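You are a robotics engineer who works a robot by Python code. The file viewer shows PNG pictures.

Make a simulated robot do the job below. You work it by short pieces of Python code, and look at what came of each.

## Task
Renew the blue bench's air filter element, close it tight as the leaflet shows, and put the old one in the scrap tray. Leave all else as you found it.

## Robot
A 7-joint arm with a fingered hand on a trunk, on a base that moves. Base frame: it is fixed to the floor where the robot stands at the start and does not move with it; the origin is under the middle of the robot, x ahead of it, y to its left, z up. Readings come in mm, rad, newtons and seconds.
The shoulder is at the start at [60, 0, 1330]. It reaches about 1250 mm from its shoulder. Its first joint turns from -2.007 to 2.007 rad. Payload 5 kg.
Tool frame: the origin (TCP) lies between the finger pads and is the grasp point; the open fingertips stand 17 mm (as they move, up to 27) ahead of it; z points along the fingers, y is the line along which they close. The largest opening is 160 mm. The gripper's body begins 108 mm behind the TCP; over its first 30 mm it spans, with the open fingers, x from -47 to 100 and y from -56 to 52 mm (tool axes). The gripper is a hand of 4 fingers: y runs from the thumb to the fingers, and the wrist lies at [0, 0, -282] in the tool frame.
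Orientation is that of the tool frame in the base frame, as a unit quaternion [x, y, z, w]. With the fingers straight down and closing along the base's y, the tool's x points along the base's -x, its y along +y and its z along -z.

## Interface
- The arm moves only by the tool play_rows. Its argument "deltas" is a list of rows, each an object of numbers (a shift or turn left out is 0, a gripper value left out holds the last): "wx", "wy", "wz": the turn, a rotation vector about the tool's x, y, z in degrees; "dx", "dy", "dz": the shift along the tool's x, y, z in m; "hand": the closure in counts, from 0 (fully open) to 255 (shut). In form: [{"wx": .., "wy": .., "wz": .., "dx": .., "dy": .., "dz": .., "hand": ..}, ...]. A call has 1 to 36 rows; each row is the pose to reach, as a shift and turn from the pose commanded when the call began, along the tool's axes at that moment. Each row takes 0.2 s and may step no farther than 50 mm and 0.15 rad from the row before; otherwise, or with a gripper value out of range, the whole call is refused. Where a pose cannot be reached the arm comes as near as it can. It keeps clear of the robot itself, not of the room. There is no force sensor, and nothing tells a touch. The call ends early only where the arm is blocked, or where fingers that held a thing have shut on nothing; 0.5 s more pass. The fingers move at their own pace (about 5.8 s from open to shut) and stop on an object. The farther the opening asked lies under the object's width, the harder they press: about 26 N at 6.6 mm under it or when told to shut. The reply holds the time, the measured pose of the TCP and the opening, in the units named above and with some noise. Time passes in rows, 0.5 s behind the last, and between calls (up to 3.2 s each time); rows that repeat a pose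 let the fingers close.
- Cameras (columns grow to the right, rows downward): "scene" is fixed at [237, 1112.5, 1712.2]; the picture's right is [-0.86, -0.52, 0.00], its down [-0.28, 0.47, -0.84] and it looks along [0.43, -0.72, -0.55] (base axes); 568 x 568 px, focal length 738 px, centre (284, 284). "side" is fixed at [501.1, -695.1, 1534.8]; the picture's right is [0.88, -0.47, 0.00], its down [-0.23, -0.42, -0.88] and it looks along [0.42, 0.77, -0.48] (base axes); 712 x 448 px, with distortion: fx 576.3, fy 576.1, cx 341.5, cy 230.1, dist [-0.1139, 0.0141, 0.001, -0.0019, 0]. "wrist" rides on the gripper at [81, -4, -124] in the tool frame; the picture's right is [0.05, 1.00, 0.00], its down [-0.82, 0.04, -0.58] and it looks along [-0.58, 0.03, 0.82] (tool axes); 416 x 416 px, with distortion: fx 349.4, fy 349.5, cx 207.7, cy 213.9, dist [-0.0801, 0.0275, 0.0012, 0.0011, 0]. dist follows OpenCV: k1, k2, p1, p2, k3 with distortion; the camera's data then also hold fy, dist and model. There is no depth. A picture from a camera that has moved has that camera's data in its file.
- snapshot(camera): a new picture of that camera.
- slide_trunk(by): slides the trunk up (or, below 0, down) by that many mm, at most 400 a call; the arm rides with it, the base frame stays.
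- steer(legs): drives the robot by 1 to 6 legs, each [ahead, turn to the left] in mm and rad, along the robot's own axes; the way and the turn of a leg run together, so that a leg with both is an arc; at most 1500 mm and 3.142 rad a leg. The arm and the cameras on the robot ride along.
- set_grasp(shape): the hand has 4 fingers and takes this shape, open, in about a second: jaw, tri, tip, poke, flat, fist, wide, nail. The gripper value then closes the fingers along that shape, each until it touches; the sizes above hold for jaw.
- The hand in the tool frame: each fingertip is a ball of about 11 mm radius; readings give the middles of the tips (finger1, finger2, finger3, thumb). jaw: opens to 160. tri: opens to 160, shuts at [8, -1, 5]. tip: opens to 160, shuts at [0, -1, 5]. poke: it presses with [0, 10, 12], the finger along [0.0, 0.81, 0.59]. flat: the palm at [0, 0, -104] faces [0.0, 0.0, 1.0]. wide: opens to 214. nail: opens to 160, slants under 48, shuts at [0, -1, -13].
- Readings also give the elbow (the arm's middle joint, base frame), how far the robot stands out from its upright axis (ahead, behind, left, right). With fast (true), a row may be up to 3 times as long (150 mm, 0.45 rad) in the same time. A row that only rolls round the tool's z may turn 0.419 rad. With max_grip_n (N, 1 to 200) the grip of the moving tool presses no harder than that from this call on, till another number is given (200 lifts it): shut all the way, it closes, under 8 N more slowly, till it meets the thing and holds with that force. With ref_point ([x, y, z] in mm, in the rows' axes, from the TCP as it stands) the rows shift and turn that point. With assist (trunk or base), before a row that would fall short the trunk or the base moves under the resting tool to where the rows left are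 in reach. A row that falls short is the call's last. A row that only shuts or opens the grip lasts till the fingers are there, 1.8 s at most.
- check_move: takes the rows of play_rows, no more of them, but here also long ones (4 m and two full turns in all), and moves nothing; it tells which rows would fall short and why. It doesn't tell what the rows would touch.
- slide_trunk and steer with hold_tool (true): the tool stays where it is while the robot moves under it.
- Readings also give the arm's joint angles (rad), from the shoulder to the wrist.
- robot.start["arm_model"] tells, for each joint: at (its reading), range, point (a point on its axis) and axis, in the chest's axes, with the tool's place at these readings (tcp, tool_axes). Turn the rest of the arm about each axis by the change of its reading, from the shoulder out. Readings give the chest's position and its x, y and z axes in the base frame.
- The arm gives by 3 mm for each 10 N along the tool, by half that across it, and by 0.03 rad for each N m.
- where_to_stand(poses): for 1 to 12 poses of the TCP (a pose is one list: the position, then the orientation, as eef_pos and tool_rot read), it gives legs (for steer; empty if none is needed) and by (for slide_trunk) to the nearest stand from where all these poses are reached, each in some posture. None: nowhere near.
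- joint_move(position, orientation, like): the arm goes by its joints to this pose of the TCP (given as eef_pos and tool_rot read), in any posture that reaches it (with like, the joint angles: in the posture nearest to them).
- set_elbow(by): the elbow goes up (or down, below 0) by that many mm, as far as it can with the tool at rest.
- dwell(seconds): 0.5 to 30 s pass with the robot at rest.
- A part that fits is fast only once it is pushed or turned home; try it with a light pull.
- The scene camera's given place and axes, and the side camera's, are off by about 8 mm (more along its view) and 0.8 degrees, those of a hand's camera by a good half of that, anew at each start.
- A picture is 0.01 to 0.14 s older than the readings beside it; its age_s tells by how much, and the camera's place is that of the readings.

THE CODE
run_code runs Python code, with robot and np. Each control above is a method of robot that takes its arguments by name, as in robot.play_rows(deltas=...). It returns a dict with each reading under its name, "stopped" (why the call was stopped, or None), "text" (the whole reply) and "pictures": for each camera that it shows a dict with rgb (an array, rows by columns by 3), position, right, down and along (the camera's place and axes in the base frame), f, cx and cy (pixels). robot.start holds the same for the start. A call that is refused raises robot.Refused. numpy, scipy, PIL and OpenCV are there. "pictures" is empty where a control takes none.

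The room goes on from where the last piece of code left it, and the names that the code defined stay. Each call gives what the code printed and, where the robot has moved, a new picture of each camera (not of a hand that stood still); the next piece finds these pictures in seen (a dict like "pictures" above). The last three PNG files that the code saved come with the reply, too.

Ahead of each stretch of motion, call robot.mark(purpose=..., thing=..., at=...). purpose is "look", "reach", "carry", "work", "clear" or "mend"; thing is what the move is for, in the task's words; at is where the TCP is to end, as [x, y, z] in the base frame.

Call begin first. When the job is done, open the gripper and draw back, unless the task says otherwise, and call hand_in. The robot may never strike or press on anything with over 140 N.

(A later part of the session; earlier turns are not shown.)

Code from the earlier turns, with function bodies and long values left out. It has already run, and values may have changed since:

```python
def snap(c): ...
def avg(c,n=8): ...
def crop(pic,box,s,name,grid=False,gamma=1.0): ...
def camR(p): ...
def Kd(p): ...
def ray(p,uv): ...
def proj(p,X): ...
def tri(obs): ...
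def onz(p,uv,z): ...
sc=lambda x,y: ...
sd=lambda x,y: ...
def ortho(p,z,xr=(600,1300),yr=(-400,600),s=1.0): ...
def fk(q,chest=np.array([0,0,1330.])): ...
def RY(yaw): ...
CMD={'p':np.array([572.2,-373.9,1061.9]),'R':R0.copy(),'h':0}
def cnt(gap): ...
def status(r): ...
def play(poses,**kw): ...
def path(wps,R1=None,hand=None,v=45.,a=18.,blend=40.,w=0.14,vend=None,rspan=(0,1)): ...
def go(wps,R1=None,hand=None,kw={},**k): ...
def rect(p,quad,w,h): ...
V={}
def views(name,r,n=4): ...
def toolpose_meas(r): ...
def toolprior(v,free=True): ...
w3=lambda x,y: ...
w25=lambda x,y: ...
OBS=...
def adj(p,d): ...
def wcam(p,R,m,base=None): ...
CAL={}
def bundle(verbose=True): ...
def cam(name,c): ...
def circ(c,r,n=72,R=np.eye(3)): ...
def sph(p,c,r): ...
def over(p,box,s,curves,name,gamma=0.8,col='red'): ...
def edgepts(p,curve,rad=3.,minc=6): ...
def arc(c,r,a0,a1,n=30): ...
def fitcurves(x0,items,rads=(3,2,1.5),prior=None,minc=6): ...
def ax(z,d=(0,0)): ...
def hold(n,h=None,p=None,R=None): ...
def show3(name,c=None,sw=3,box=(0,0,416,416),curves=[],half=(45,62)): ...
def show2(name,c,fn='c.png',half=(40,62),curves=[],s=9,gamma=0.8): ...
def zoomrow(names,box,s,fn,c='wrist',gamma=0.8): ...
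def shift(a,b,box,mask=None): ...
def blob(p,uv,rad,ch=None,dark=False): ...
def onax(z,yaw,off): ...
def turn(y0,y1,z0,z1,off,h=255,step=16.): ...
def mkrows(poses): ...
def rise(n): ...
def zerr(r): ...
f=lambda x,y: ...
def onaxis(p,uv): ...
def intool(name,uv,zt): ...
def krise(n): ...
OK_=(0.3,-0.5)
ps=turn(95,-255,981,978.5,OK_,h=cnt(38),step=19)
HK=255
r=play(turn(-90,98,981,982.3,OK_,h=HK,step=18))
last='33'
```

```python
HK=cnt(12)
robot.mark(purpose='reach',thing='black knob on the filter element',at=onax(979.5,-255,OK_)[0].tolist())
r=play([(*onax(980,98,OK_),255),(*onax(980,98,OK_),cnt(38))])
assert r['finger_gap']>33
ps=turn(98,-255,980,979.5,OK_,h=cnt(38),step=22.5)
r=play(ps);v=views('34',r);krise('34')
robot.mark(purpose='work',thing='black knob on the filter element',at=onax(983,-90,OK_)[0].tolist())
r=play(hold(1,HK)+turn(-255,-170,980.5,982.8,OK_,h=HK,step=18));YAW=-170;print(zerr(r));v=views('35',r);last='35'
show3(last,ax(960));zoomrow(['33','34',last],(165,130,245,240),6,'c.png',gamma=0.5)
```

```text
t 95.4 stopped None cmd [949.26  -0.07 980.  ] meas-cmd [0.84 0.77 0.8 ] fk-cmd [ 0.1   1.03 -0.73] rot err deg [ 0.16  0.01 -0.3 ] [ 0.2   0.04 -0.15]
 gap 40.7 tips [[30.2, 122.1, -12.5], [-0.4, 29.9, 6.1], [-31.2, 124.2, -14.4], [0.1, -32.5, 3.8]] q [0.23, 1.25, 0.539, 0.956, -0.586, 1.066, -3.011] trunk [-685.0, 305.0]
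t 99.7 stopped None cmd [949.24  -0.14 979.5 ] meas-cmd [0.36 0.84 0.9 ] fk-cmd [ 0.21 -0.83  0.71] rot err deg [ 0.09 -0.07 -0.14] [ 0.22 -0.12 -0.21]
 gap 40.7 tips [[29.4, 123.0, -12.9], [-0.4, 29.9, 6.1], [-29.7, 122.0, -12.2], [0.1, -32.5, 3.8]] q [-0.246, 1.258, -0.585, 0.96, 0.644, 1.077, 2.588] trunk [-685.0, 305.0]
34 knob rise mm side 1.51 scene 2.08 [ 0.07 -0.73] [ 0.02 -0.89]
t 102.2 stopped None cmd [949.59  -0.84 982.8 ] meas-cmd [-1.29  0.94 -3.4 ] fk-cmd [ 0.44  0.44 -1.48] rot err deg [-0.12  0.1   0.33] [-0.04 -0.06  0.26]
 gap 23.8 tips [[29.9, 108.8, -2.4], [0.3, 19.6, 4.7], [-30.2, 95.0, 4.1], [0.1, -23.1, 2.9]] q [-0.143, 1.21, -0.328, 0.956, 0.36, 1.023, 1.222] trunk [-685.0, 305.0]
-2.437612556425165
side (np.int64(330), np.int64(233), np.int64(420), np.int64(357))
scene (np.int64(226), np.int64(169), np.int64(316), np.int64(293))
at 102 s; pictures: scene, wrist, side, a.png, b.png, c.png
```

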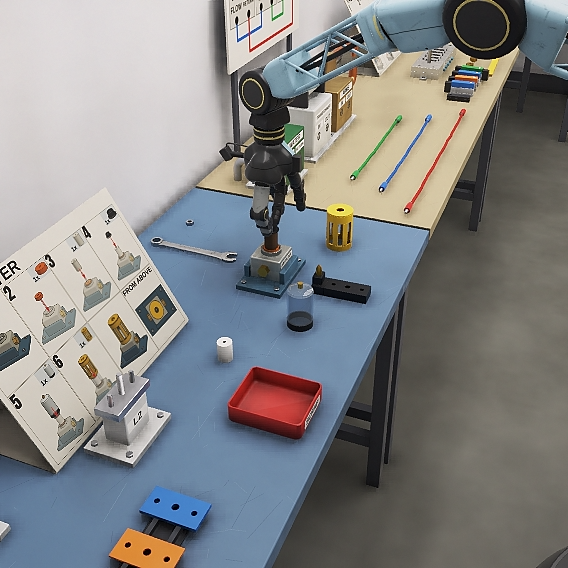

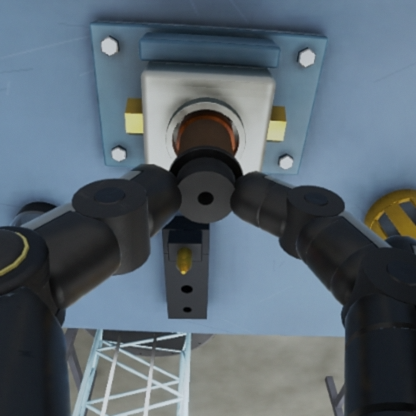

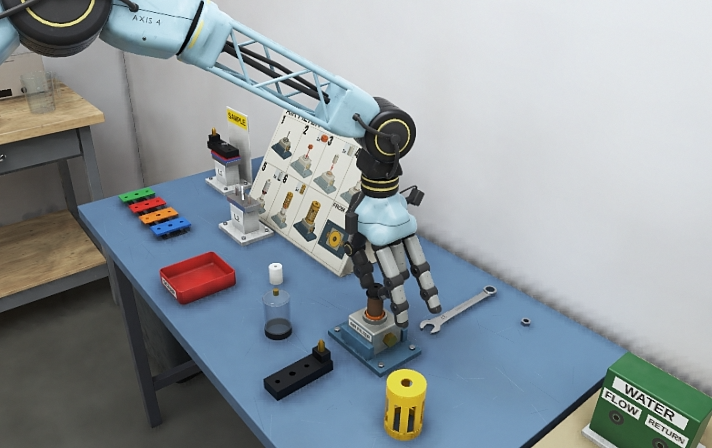

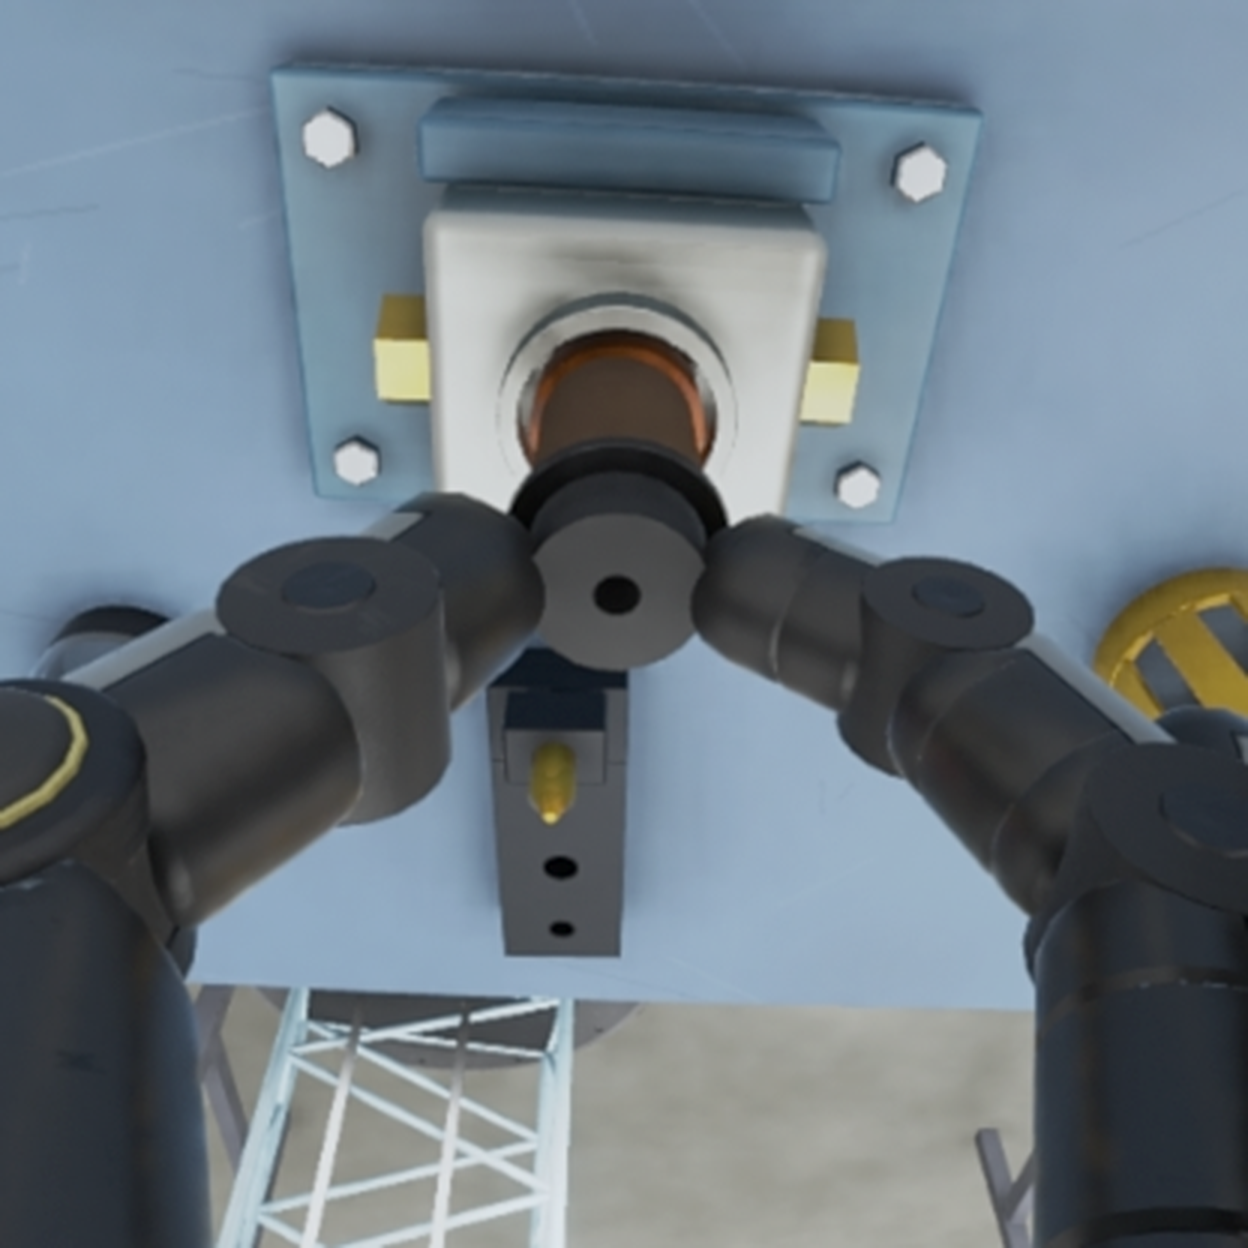

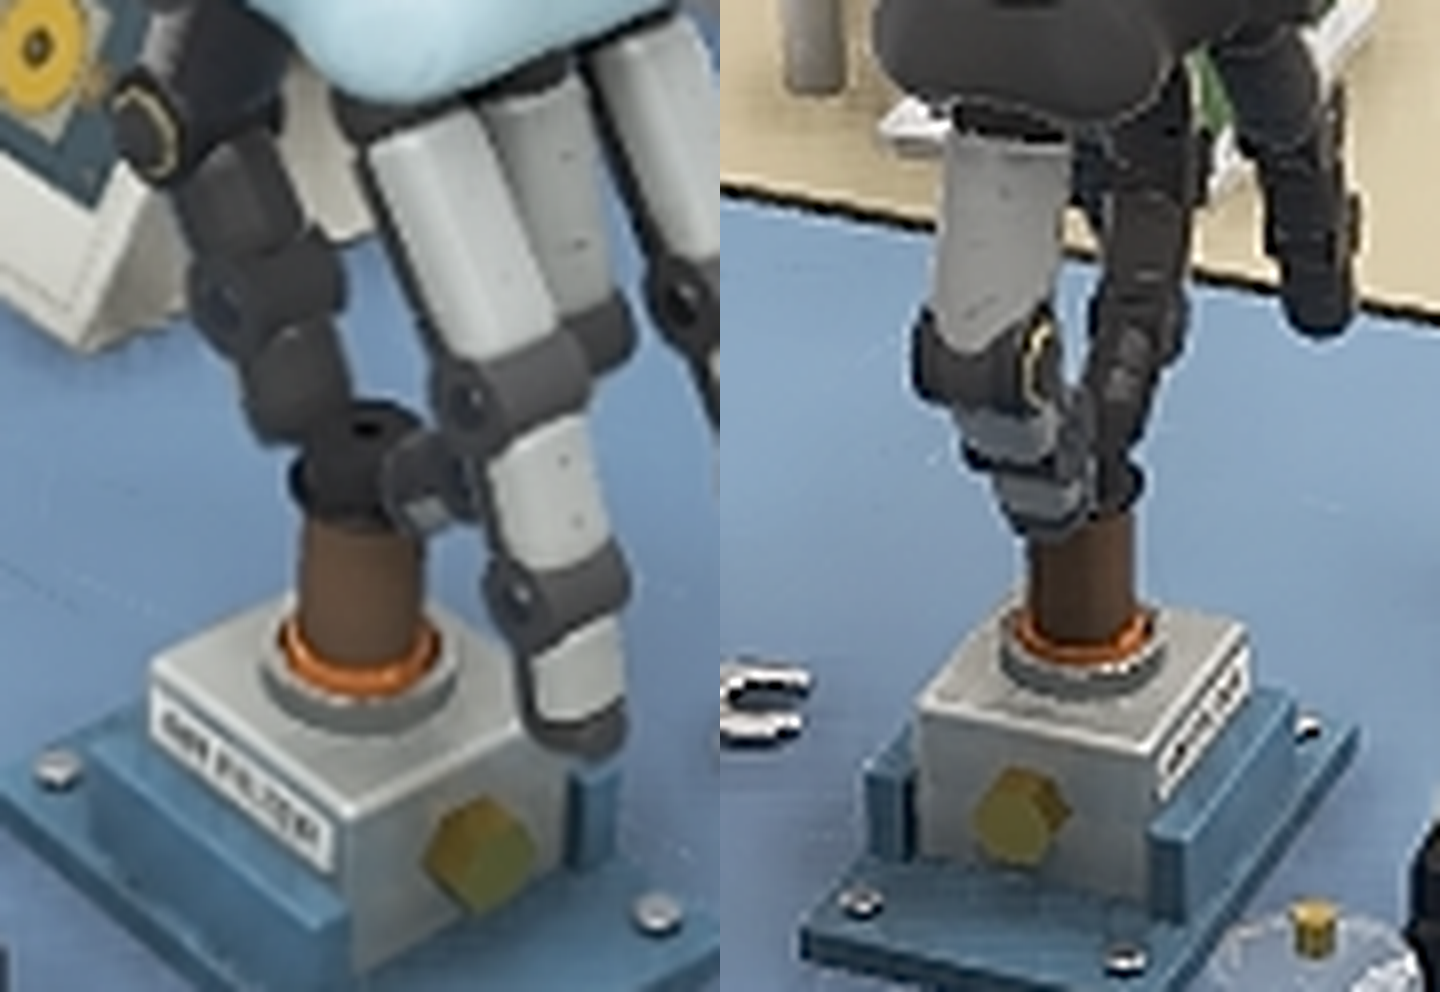

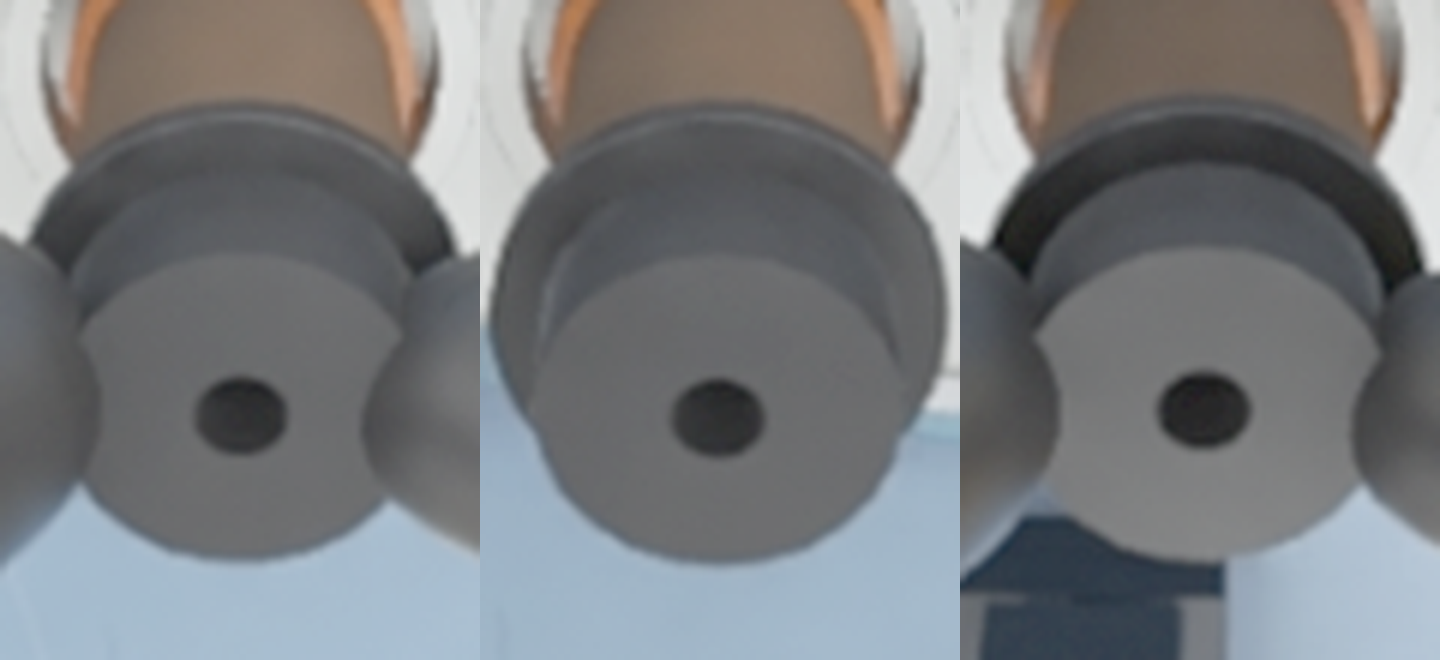

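```python
robot.mark(purpose='work',thing='black knob on the filter element',at=onax(983.6,98,OK_)[0].tolist())
z=982.8
for k,(y1,z1) in zip(['36','37'],[(-35,983.2),(98,983.6)]):
    r=play(turn(YAW,y1,z,z1,OK_,h=HK,step=20));YAW,z=y1,z1;v=views(k,r);last=k;e=toolprior(v)[0][2]-z;print(zerr(r),e)
    if e>-1.0: break
show3(last,ax(960));zoomrow(['34','35',last],(165,130,245,240),6,'c.png',gamma=0.5)
```

```text
t 104.1 stopped None cmd [950.33  -0.06 983.2 ] meas-cmd [-0.13 -0.44 -2.4 ] fk-cmd [ 0.05 -0.11 -2.05] rot err deg [-0.07 -0.22  0.34] [ 0.02 -0.29  0.37]
 gap 23.7 tips [[29.9, 108.8, -2.4], [0.3, 19.6, 4.7], [-30.2, 95.0, 4.1], [0.1, -23.1, 2.9]] q [0.061, 1.19, 0.136, 0.96, -0.15, 0.995, -0.895] trunk [-685.0, 305.0]
-2.2248188605533414 -2.119910308613612
t 106.2 stopped None cmd [949.26  -0.07 983.6 ] meas-cmd [ 2.34  1.07 -3.6 ] fk-cmd [ 0.19  1.49 -1.29] rot err deg [ 0.31  0.18 -0.05] [ 0.16  0.07 -0.04]
 gap 23.5 tips [[29.9, 108.8, -2.4], [0.3, 19.6, 4.7], [-30.2, 95.0, 4.1], [-0.4, -22.1, 2.3]] q [0.237, 1.251, 0.559, 0.956, -0.606, 1.075, -3.004] trunk [-685.0, 305.0]
-2.442780472337404 -2.2193182069997874
side (np.int64(330), np.int64(233), np.int64(420), np.int64(357))
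scene (np.int64(226), np.int64(169), np.int64(316), np.int64(293))
at 106 s; pictures: scene, wrist, side, a.png, b.png, c.png
```

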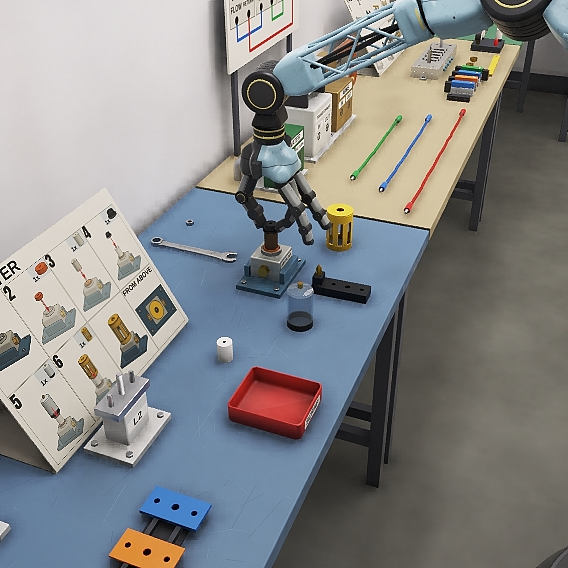

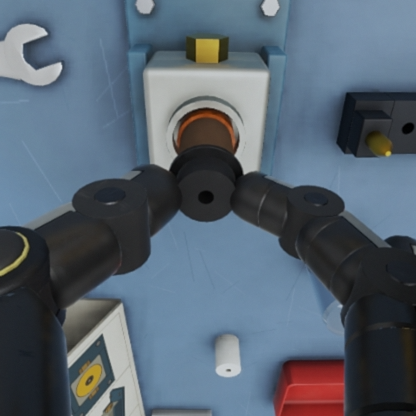

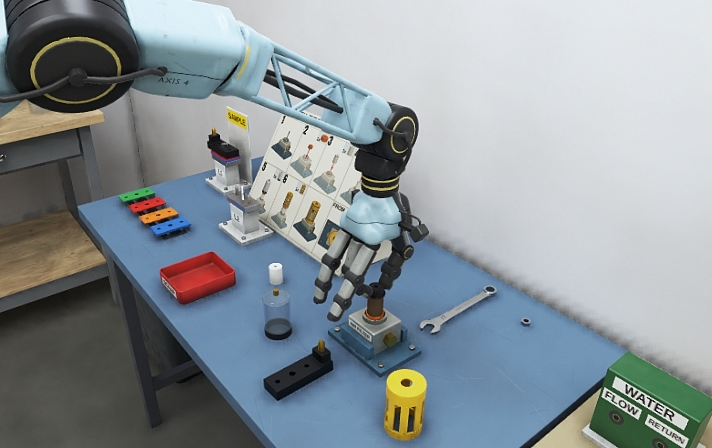

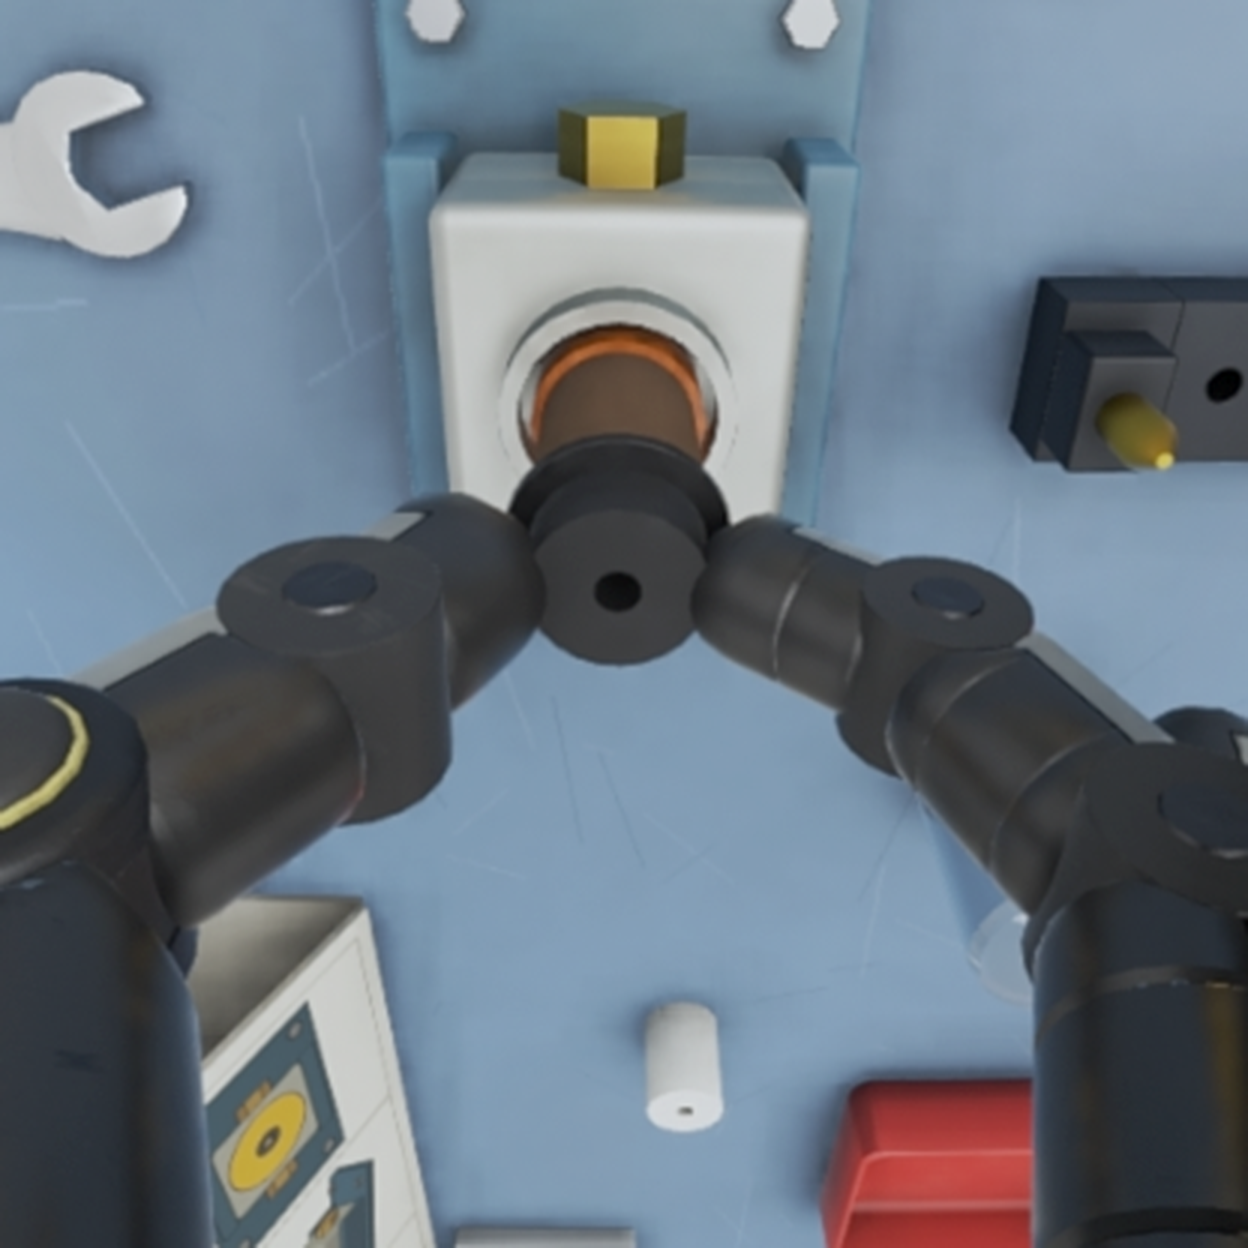

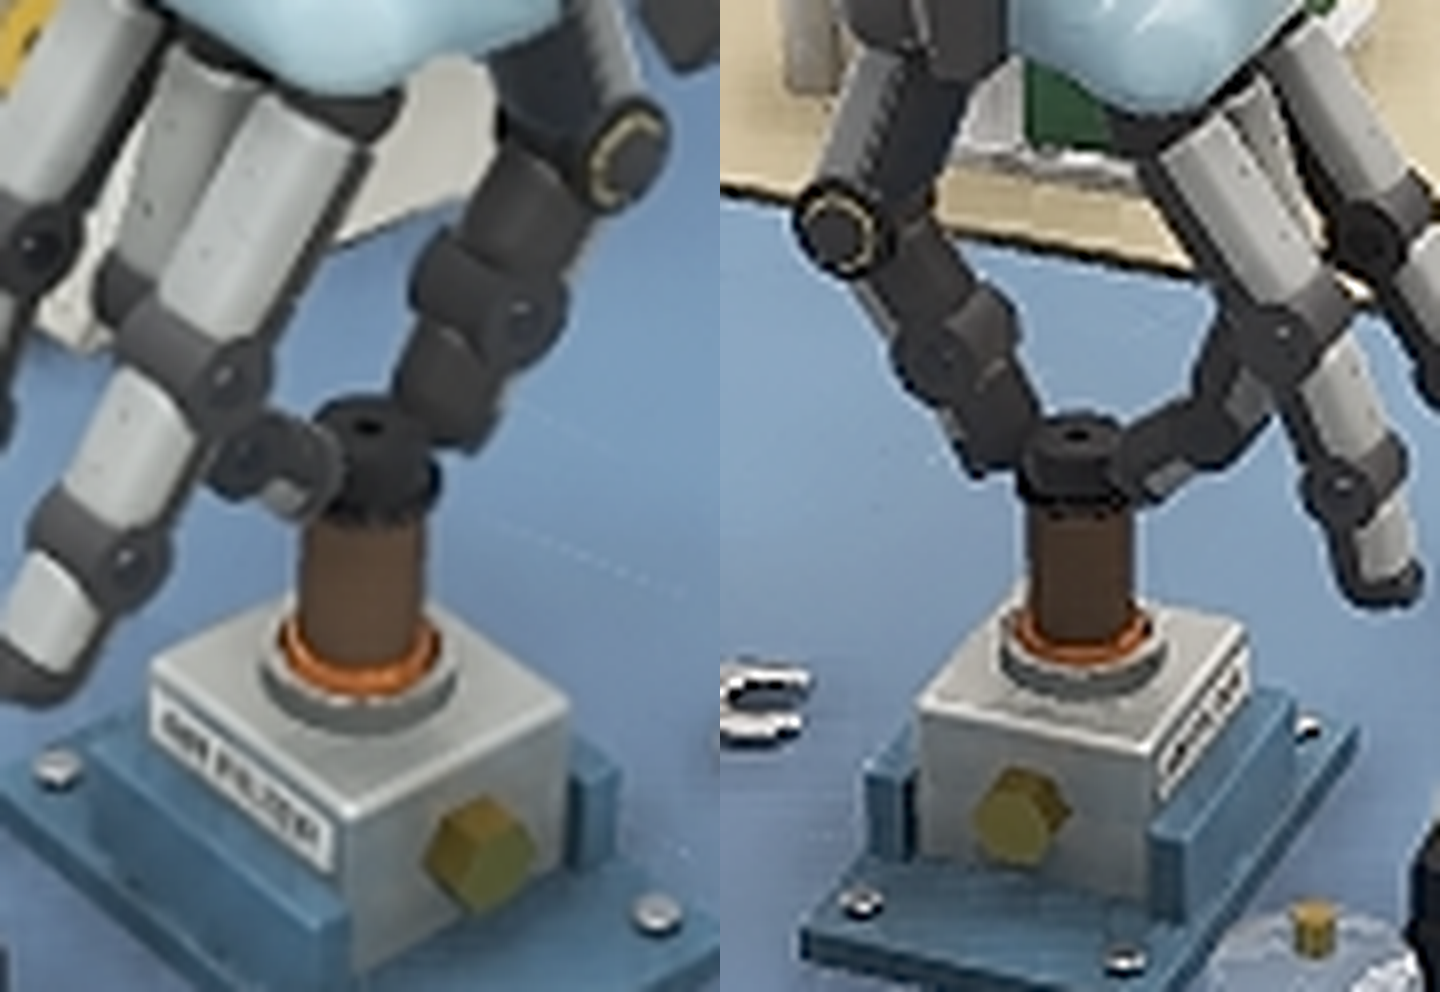

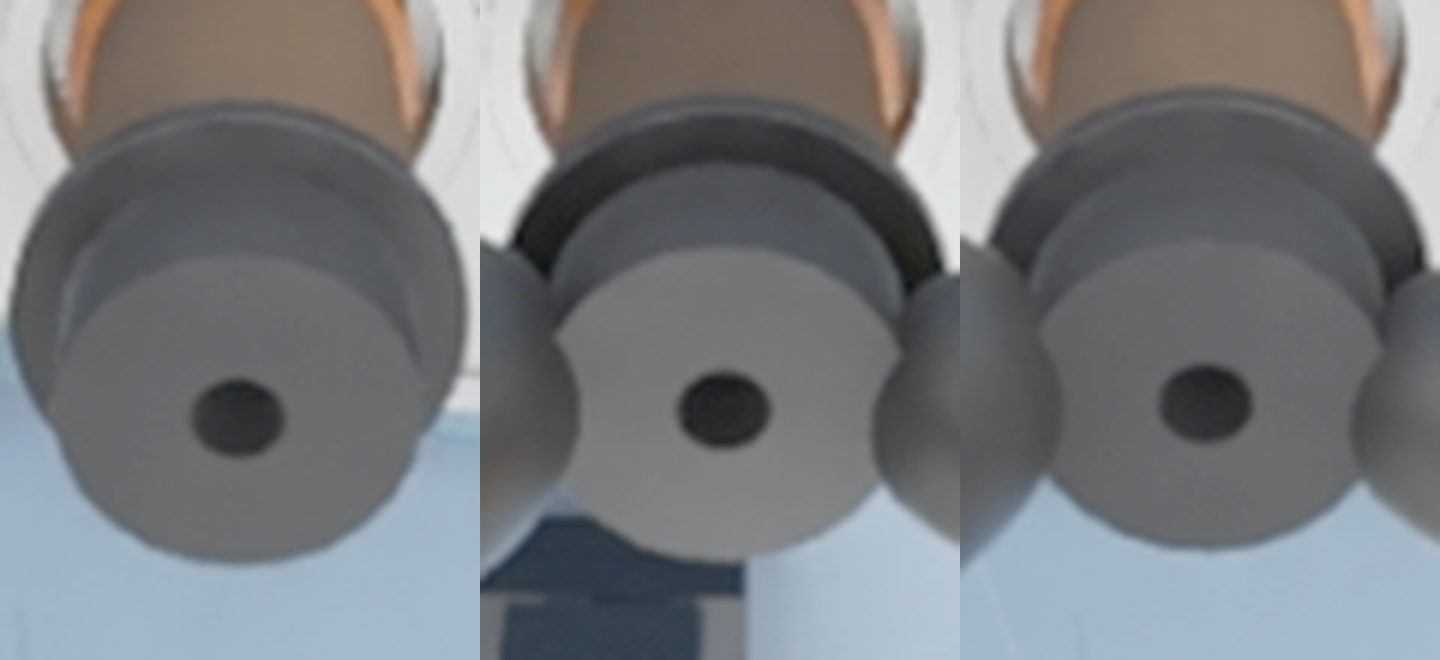

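```python
def stroke_off(zk,tag,stops=(-150,-30,98)):
    global YAW,last
    robot.mark(purpose='reach',thing='black knob on the filter element',at=onax(zk,-255,OK_)[0].tolist())
    r=play([(*onax(zk+.6,98,OK_),HK),(*onax(zk+.6,98,OK_),cnt(38))])
    assert r['finger_gap']>33
    r=play(turn(98,-255,zk+.6,zk,OK_,h=cnt(38),step=22.5));v=views(tag+'o',r);krise(tag+'o')
    robot.mark(purpose='work',thing='black knob on the filter element',at=onax(zk+4.3,98,OK_)[0].tolist())
    YAW=-255;z=zk+1;pre=hold(1,HK)
    for i,y1 in enumerate(stops):
        z1=zk+3.4+(y1+255)/360
        r=play(pre+turn(YAW,y1,z,z1,OK_,h=HK,step=20));pre=[];YAW,z=y1,z1;last=tag+'abc'[i];v=views(last,r);e=toolprior(v)[0][2]-z;print('zerr',e)
        if e>-1.1: return True
    return False
print(stroke_off(980.2,'38'),YAW)
show3(last,ax(960));zoomrow(['37','38o',last],(165,130,245,240),6,'c.png',gamma=0.5)
```

```text
t 108.0 stopped None cmd [949.26  -0.07 980.8 ] meas-cmd [ 2.64  0.97 -1.3 ] fk-cmd [ 0.6   1.11 -0.34] rot err deg [-0.24 -0.1   0.03] [-0.28  0.07  0.02]
 gap 38.6 tips [[30.1, 123.8, -12.4], [0.0, 30.3, 5.5], [-29.7, 124.0, -14.1], [0.0, -32.1, 4.2]] q [0.232, 1.253, 0.553, 0.953, -0.609, 1.075, -3.002] trunk [-685.0, 305.0]
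t 112.3 stopped None cmd [949.24  -0.14 980.2 ] meas-cmd [ 1.26 -0.86 -1.6 ] fk-cmd [ 0.87  0.33 -0.41] rot err deg [ 0.16  0.02 -0.62] [ 0.16  0.08 -0.53]
 gap 38.6 tips [[30.2, 123.3, -13.9], [0.0, 30.3, 5.5], [-30.0, 124.1, -14.9], [0.0, -32.1, 4.2]] q [-0.25, 1.265, -0.597, 0.951, 0.654, 1.087, 2.594] trunk [-685.0, 305.0]
38o knob rise mm side 2.47 scene 2.95 [-0.   -1.19] [-0.01 -1.26]
t 114.8 stopped None cmd [949.79  -0.88 983.89] meas-cmd [ 1.11  0.08 -1.49] fk-cmd [ 1.32  0.98 -0.66] rot err deg [-0.09  0.33  0.13] [-0.1   0.05  0.16]
 gap 21.3 tips [[30.2, 108.0, -2.0], [0.2, 20.4, 6.0], [-30.0, 110.0, -3.0], [-0.3, -23.4, 3.2]] q [-0.113, 1.203, -0.258, 0.948, 0.281, 1.021, 0.913] trunk [-685.0, 305.0]
zerr -1.0660777129935468
True -150
side (np.int64(330), np.int64(233), np.int64(420), np.int64(357))
scene (np.int64(226), np.int64(169), np.int64(316), np.int64(293))
at 115 s; pictures: scene, wrist, side, a.png, b.png, c.png
```

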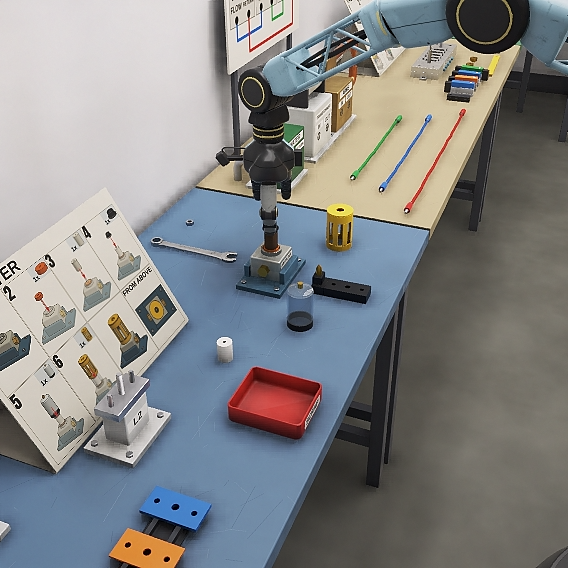

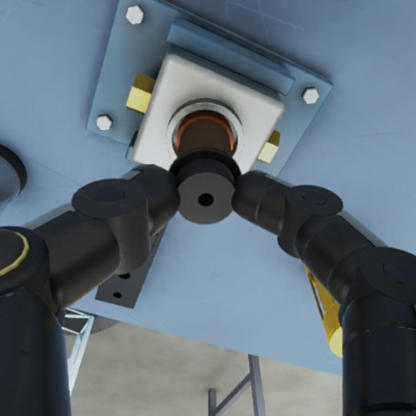

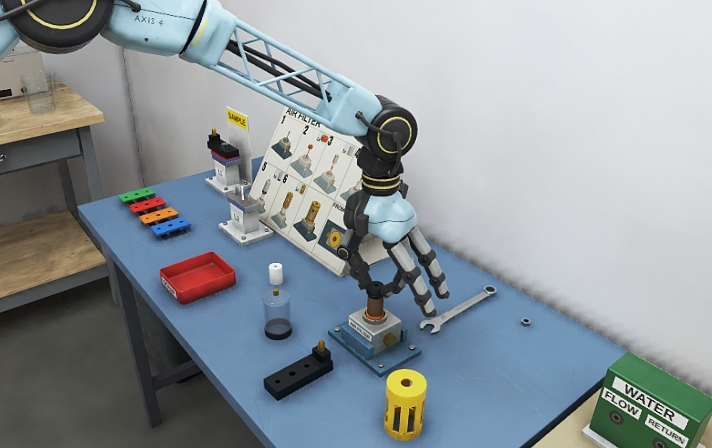

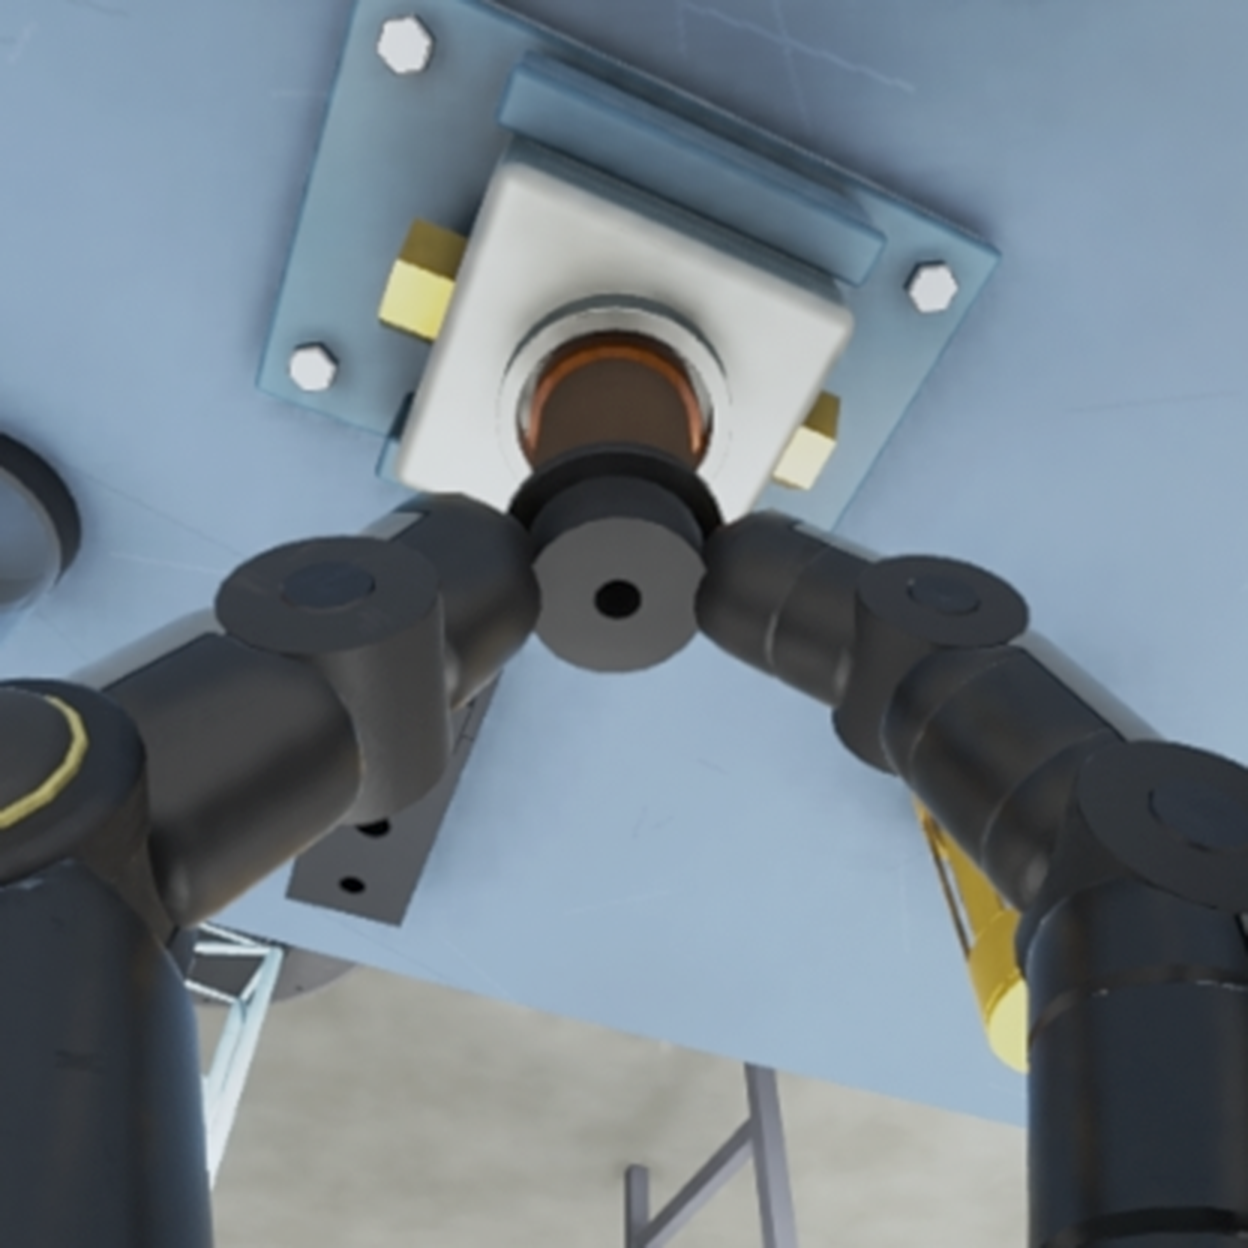

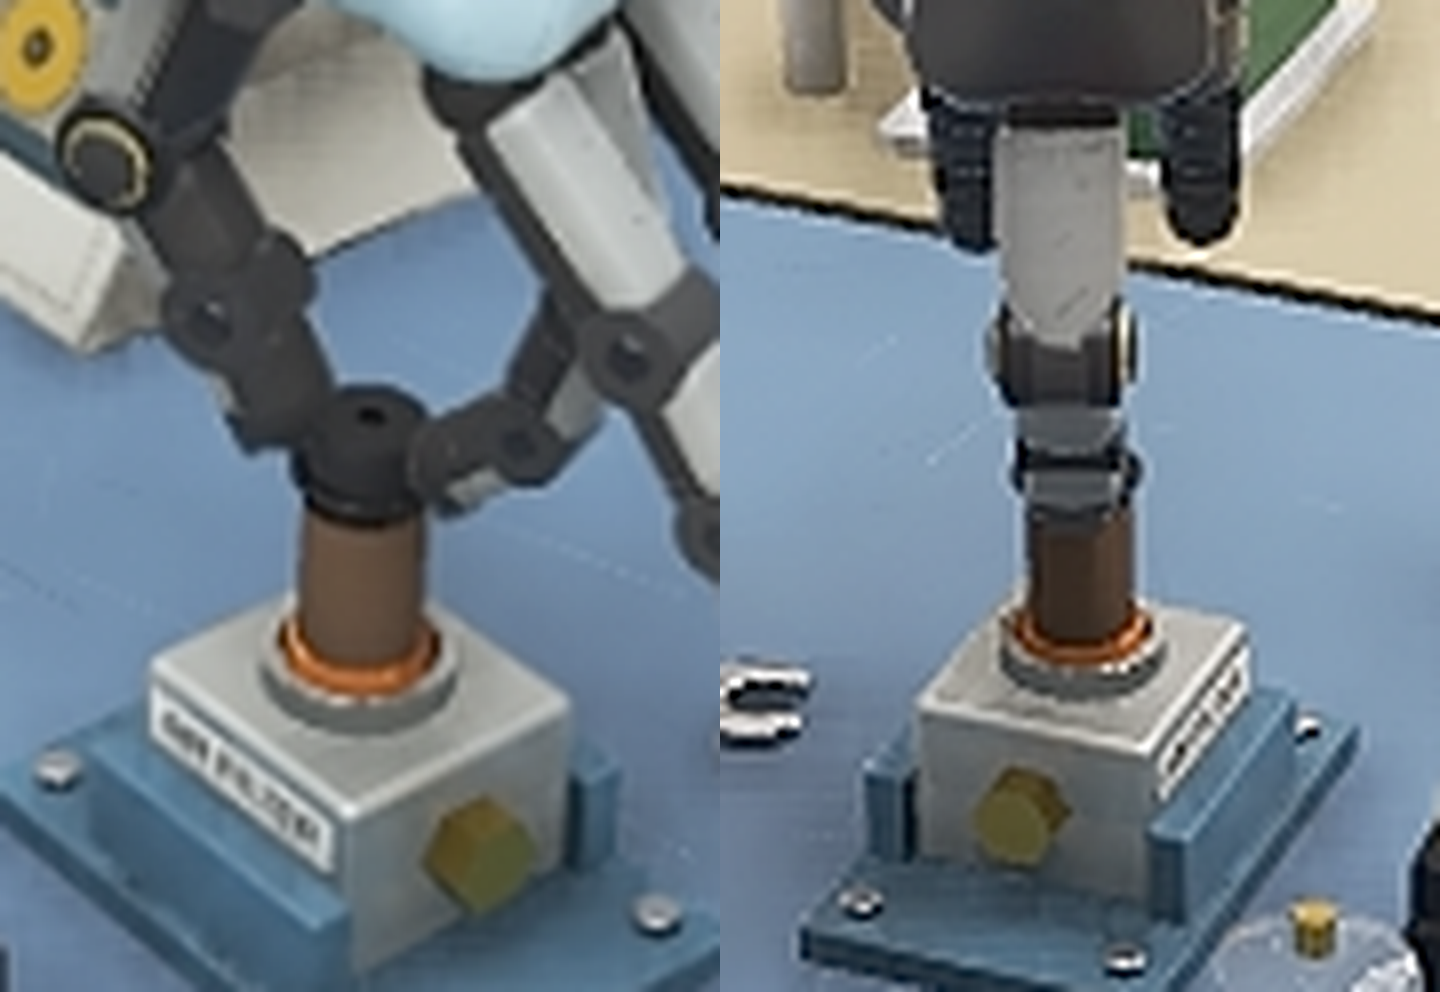

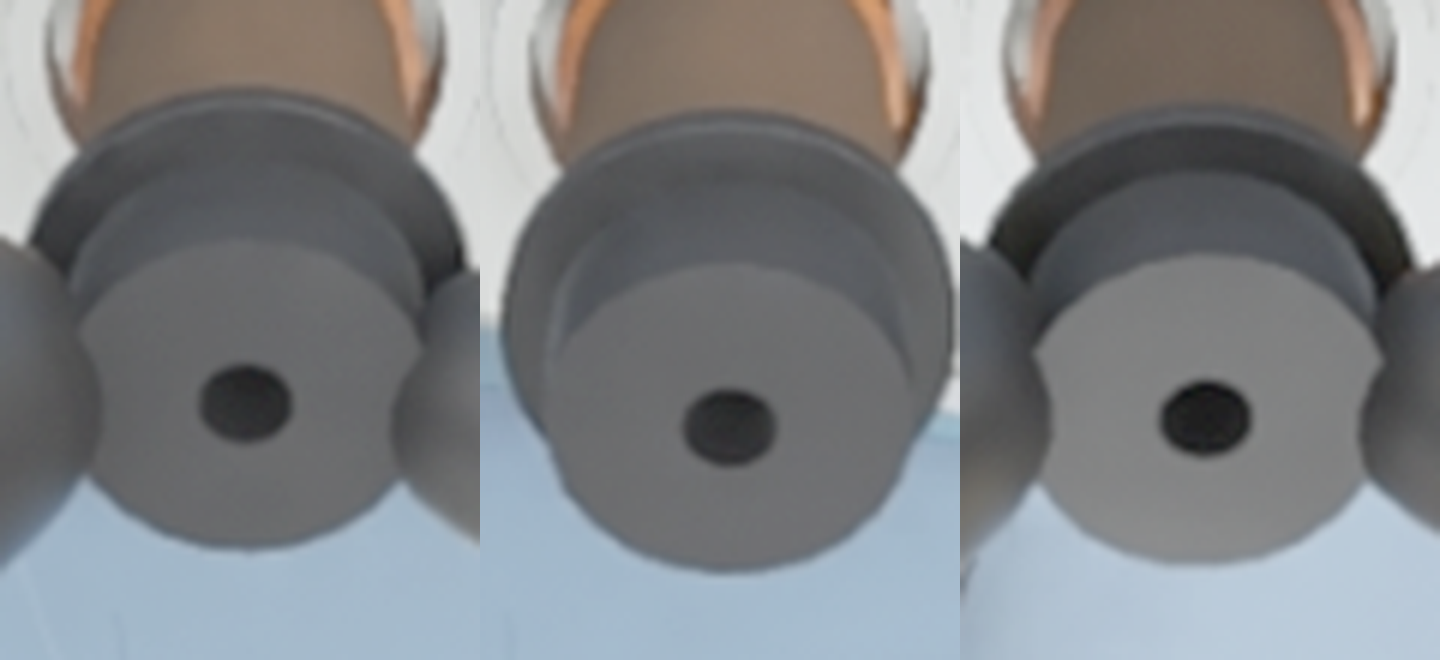

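```python
OBS['sBL']['35']=w3(329,137);OBS['sBR']['35']=w3(920,173);OBS['sFL']['35']=w3(357,462);OBS['sFR']['35']=w3(857,486);OBS['pin']['35']=w3(550,818);OBS['h2']['35']=w3(561,867);OBS['h3']['35']=w3(561,929)
OBS['sBL']['38a']=w3(405,45);OBS['sBR']['38a']=w3(932,287);OBS['sFL']['38a']=w3(313,368);OBS['h3']['38a']=w3(351,885)
bundle(False)
for n in ['knob','sFL','sBR','elem','h2','h3']: print(n,CAL['X'][n])
print(CAL['T']['38a'][0],CAL['T']['38a'][0]-CMD['p'])
d=cam('38a','side');s=cam('38a','scene');w=cam('29','wrist');w30=cam('30','wrist')
fitcurves([961.],[(d,lambda x:arc(ax(x[0]),14,200,280,12))],rads=(1.5,1,1))
fitcurves([922.],[(d,lambda x:arc(ax(x[0]),14,200,280,12)),(s,lambda x:arc(ax(x[0]),14,85,160,12))],rads=(1.5,1,1))
E=CAL['X']['elem']
def line(a,b,n=12): return np.linspace(a,b,n)
def sil(p,c,r,z0,z1,sgn,n=12):
    dv=np.array(c[:2])-p['position'][:2];D=np.linalg.norm(dv);a=np.arctan2(-dv[1],-dv[0])+sgn*np.arccos(r/D);q=np.array(c[:2])+r*np.array([np.cos(a),np.sin(a)])
    return line([*q,z0],[*q,z1],n)
it=[(w,lambda x:arc(x[:3],x[3],-150,-10)),(d,lambda x:arc(x[:3],x[3],190,310)),(s,lambda x:arc(x[:3],x[3],60,190)),
    (w,lambda x:arc([x[0],x[1],x[4]],x[3],30,170)),(d,lambda x:arc([x[0],x[1],x[4]],x[3],0,130)),(s,lambda x:arc([x[0],x[1],x[4]],x[3],-120,10))]
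for q in (w,d,s):
    for sg in (1,-1): it.append((q,lambda x,q=q,sg=sg:sil(q,x,x[3],858,884,sg)))
EL=fitcurves([E[0],E[1],851.,14,890],it,rads=(2,1.5,1))
```

```text
scene [-5.68 -8.63  4.65] [ 0.95 -0.22  0.32] +- [3.38 2.91 3.43] [0.1  0.11 0.11]
side [-2.51  4.25  4.8 ] [-0.04 -0.12 -0.73] +- [2.64 2.64 2.86] [0.14 0.13 0.15]
mount [-4.52  1.61  4.48] [-0.14  0.21  0.8 ] +- [0.32 0.21 0.99] [0.04 0.07 0.09]
knob [949.9   -0.38 977.41]
sFL [903.98  54.73 866.93]
sBR [996.1  -55.44 866.52]
elem [876.45 274.86 889.89]
h2 [778.75 -19.25 870.98]
h3 [749.46 -24.58 871.  ]
[950.78  -0.62 982.94] [ 0.99  0.26 -0.95]
fit [962.22] rms 0.05 n [12]
fit [924.48] rms 0.12 n [12, 12]
fit [876.31 275.42 852.55  13.88 890.18] rms 0.18 n [30, 30, 27, 30, 30, 30, 12, 12, 12, 12, 12, 12]
at 115 s; pictures: none, as the robot has not moved
```

```python
ZT=852.3;AX=np.array([949.9,-0.3]);PK=np.array([925.,140.])
robot.mark(purpose='carry',thing='black knob on the filter element',at=[*PK,869])
c0=CMD['p'][:2]+[-0.4,0]
r=play(path([[*c0,1003]],hand=HK,v=8,a=5));v=views('39',r);e=toolprior(v)[0][2]-1003
show3('39',ax(960));print(e)
```

```text
t 116.1 stopped None cmd [ 949.39   -0.88 1003.  ] meas-cmd [ 0.01 -0.62 -1.2 ] fk-cmd [-0.35 -0.13 -1.11] rot err deg [-0.06  0.22 -0.2 ] [-0.12  0.19 -0.06]
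 gap 21.6 tips [[30.0, 97.3, 2.5], [0.2, 20.4, 6.0], [-30.4, 97.6, 3.2], [0.1, -22.6, 3.5]] q [-0.115, 1.176, -0.262, 0.962, 0.279, 1.037, 0.915] trunk [-685.0, 305.0]
side (np.int64(330), np.int64(233), np.int64(420), np.int64(357))
scene (np.int64(225), np.int64(169), np.int64(315), np.int64(293))
-1.1052848435265332
at 116 s; pictures: scene, wrist, side, a.png, b.png
```

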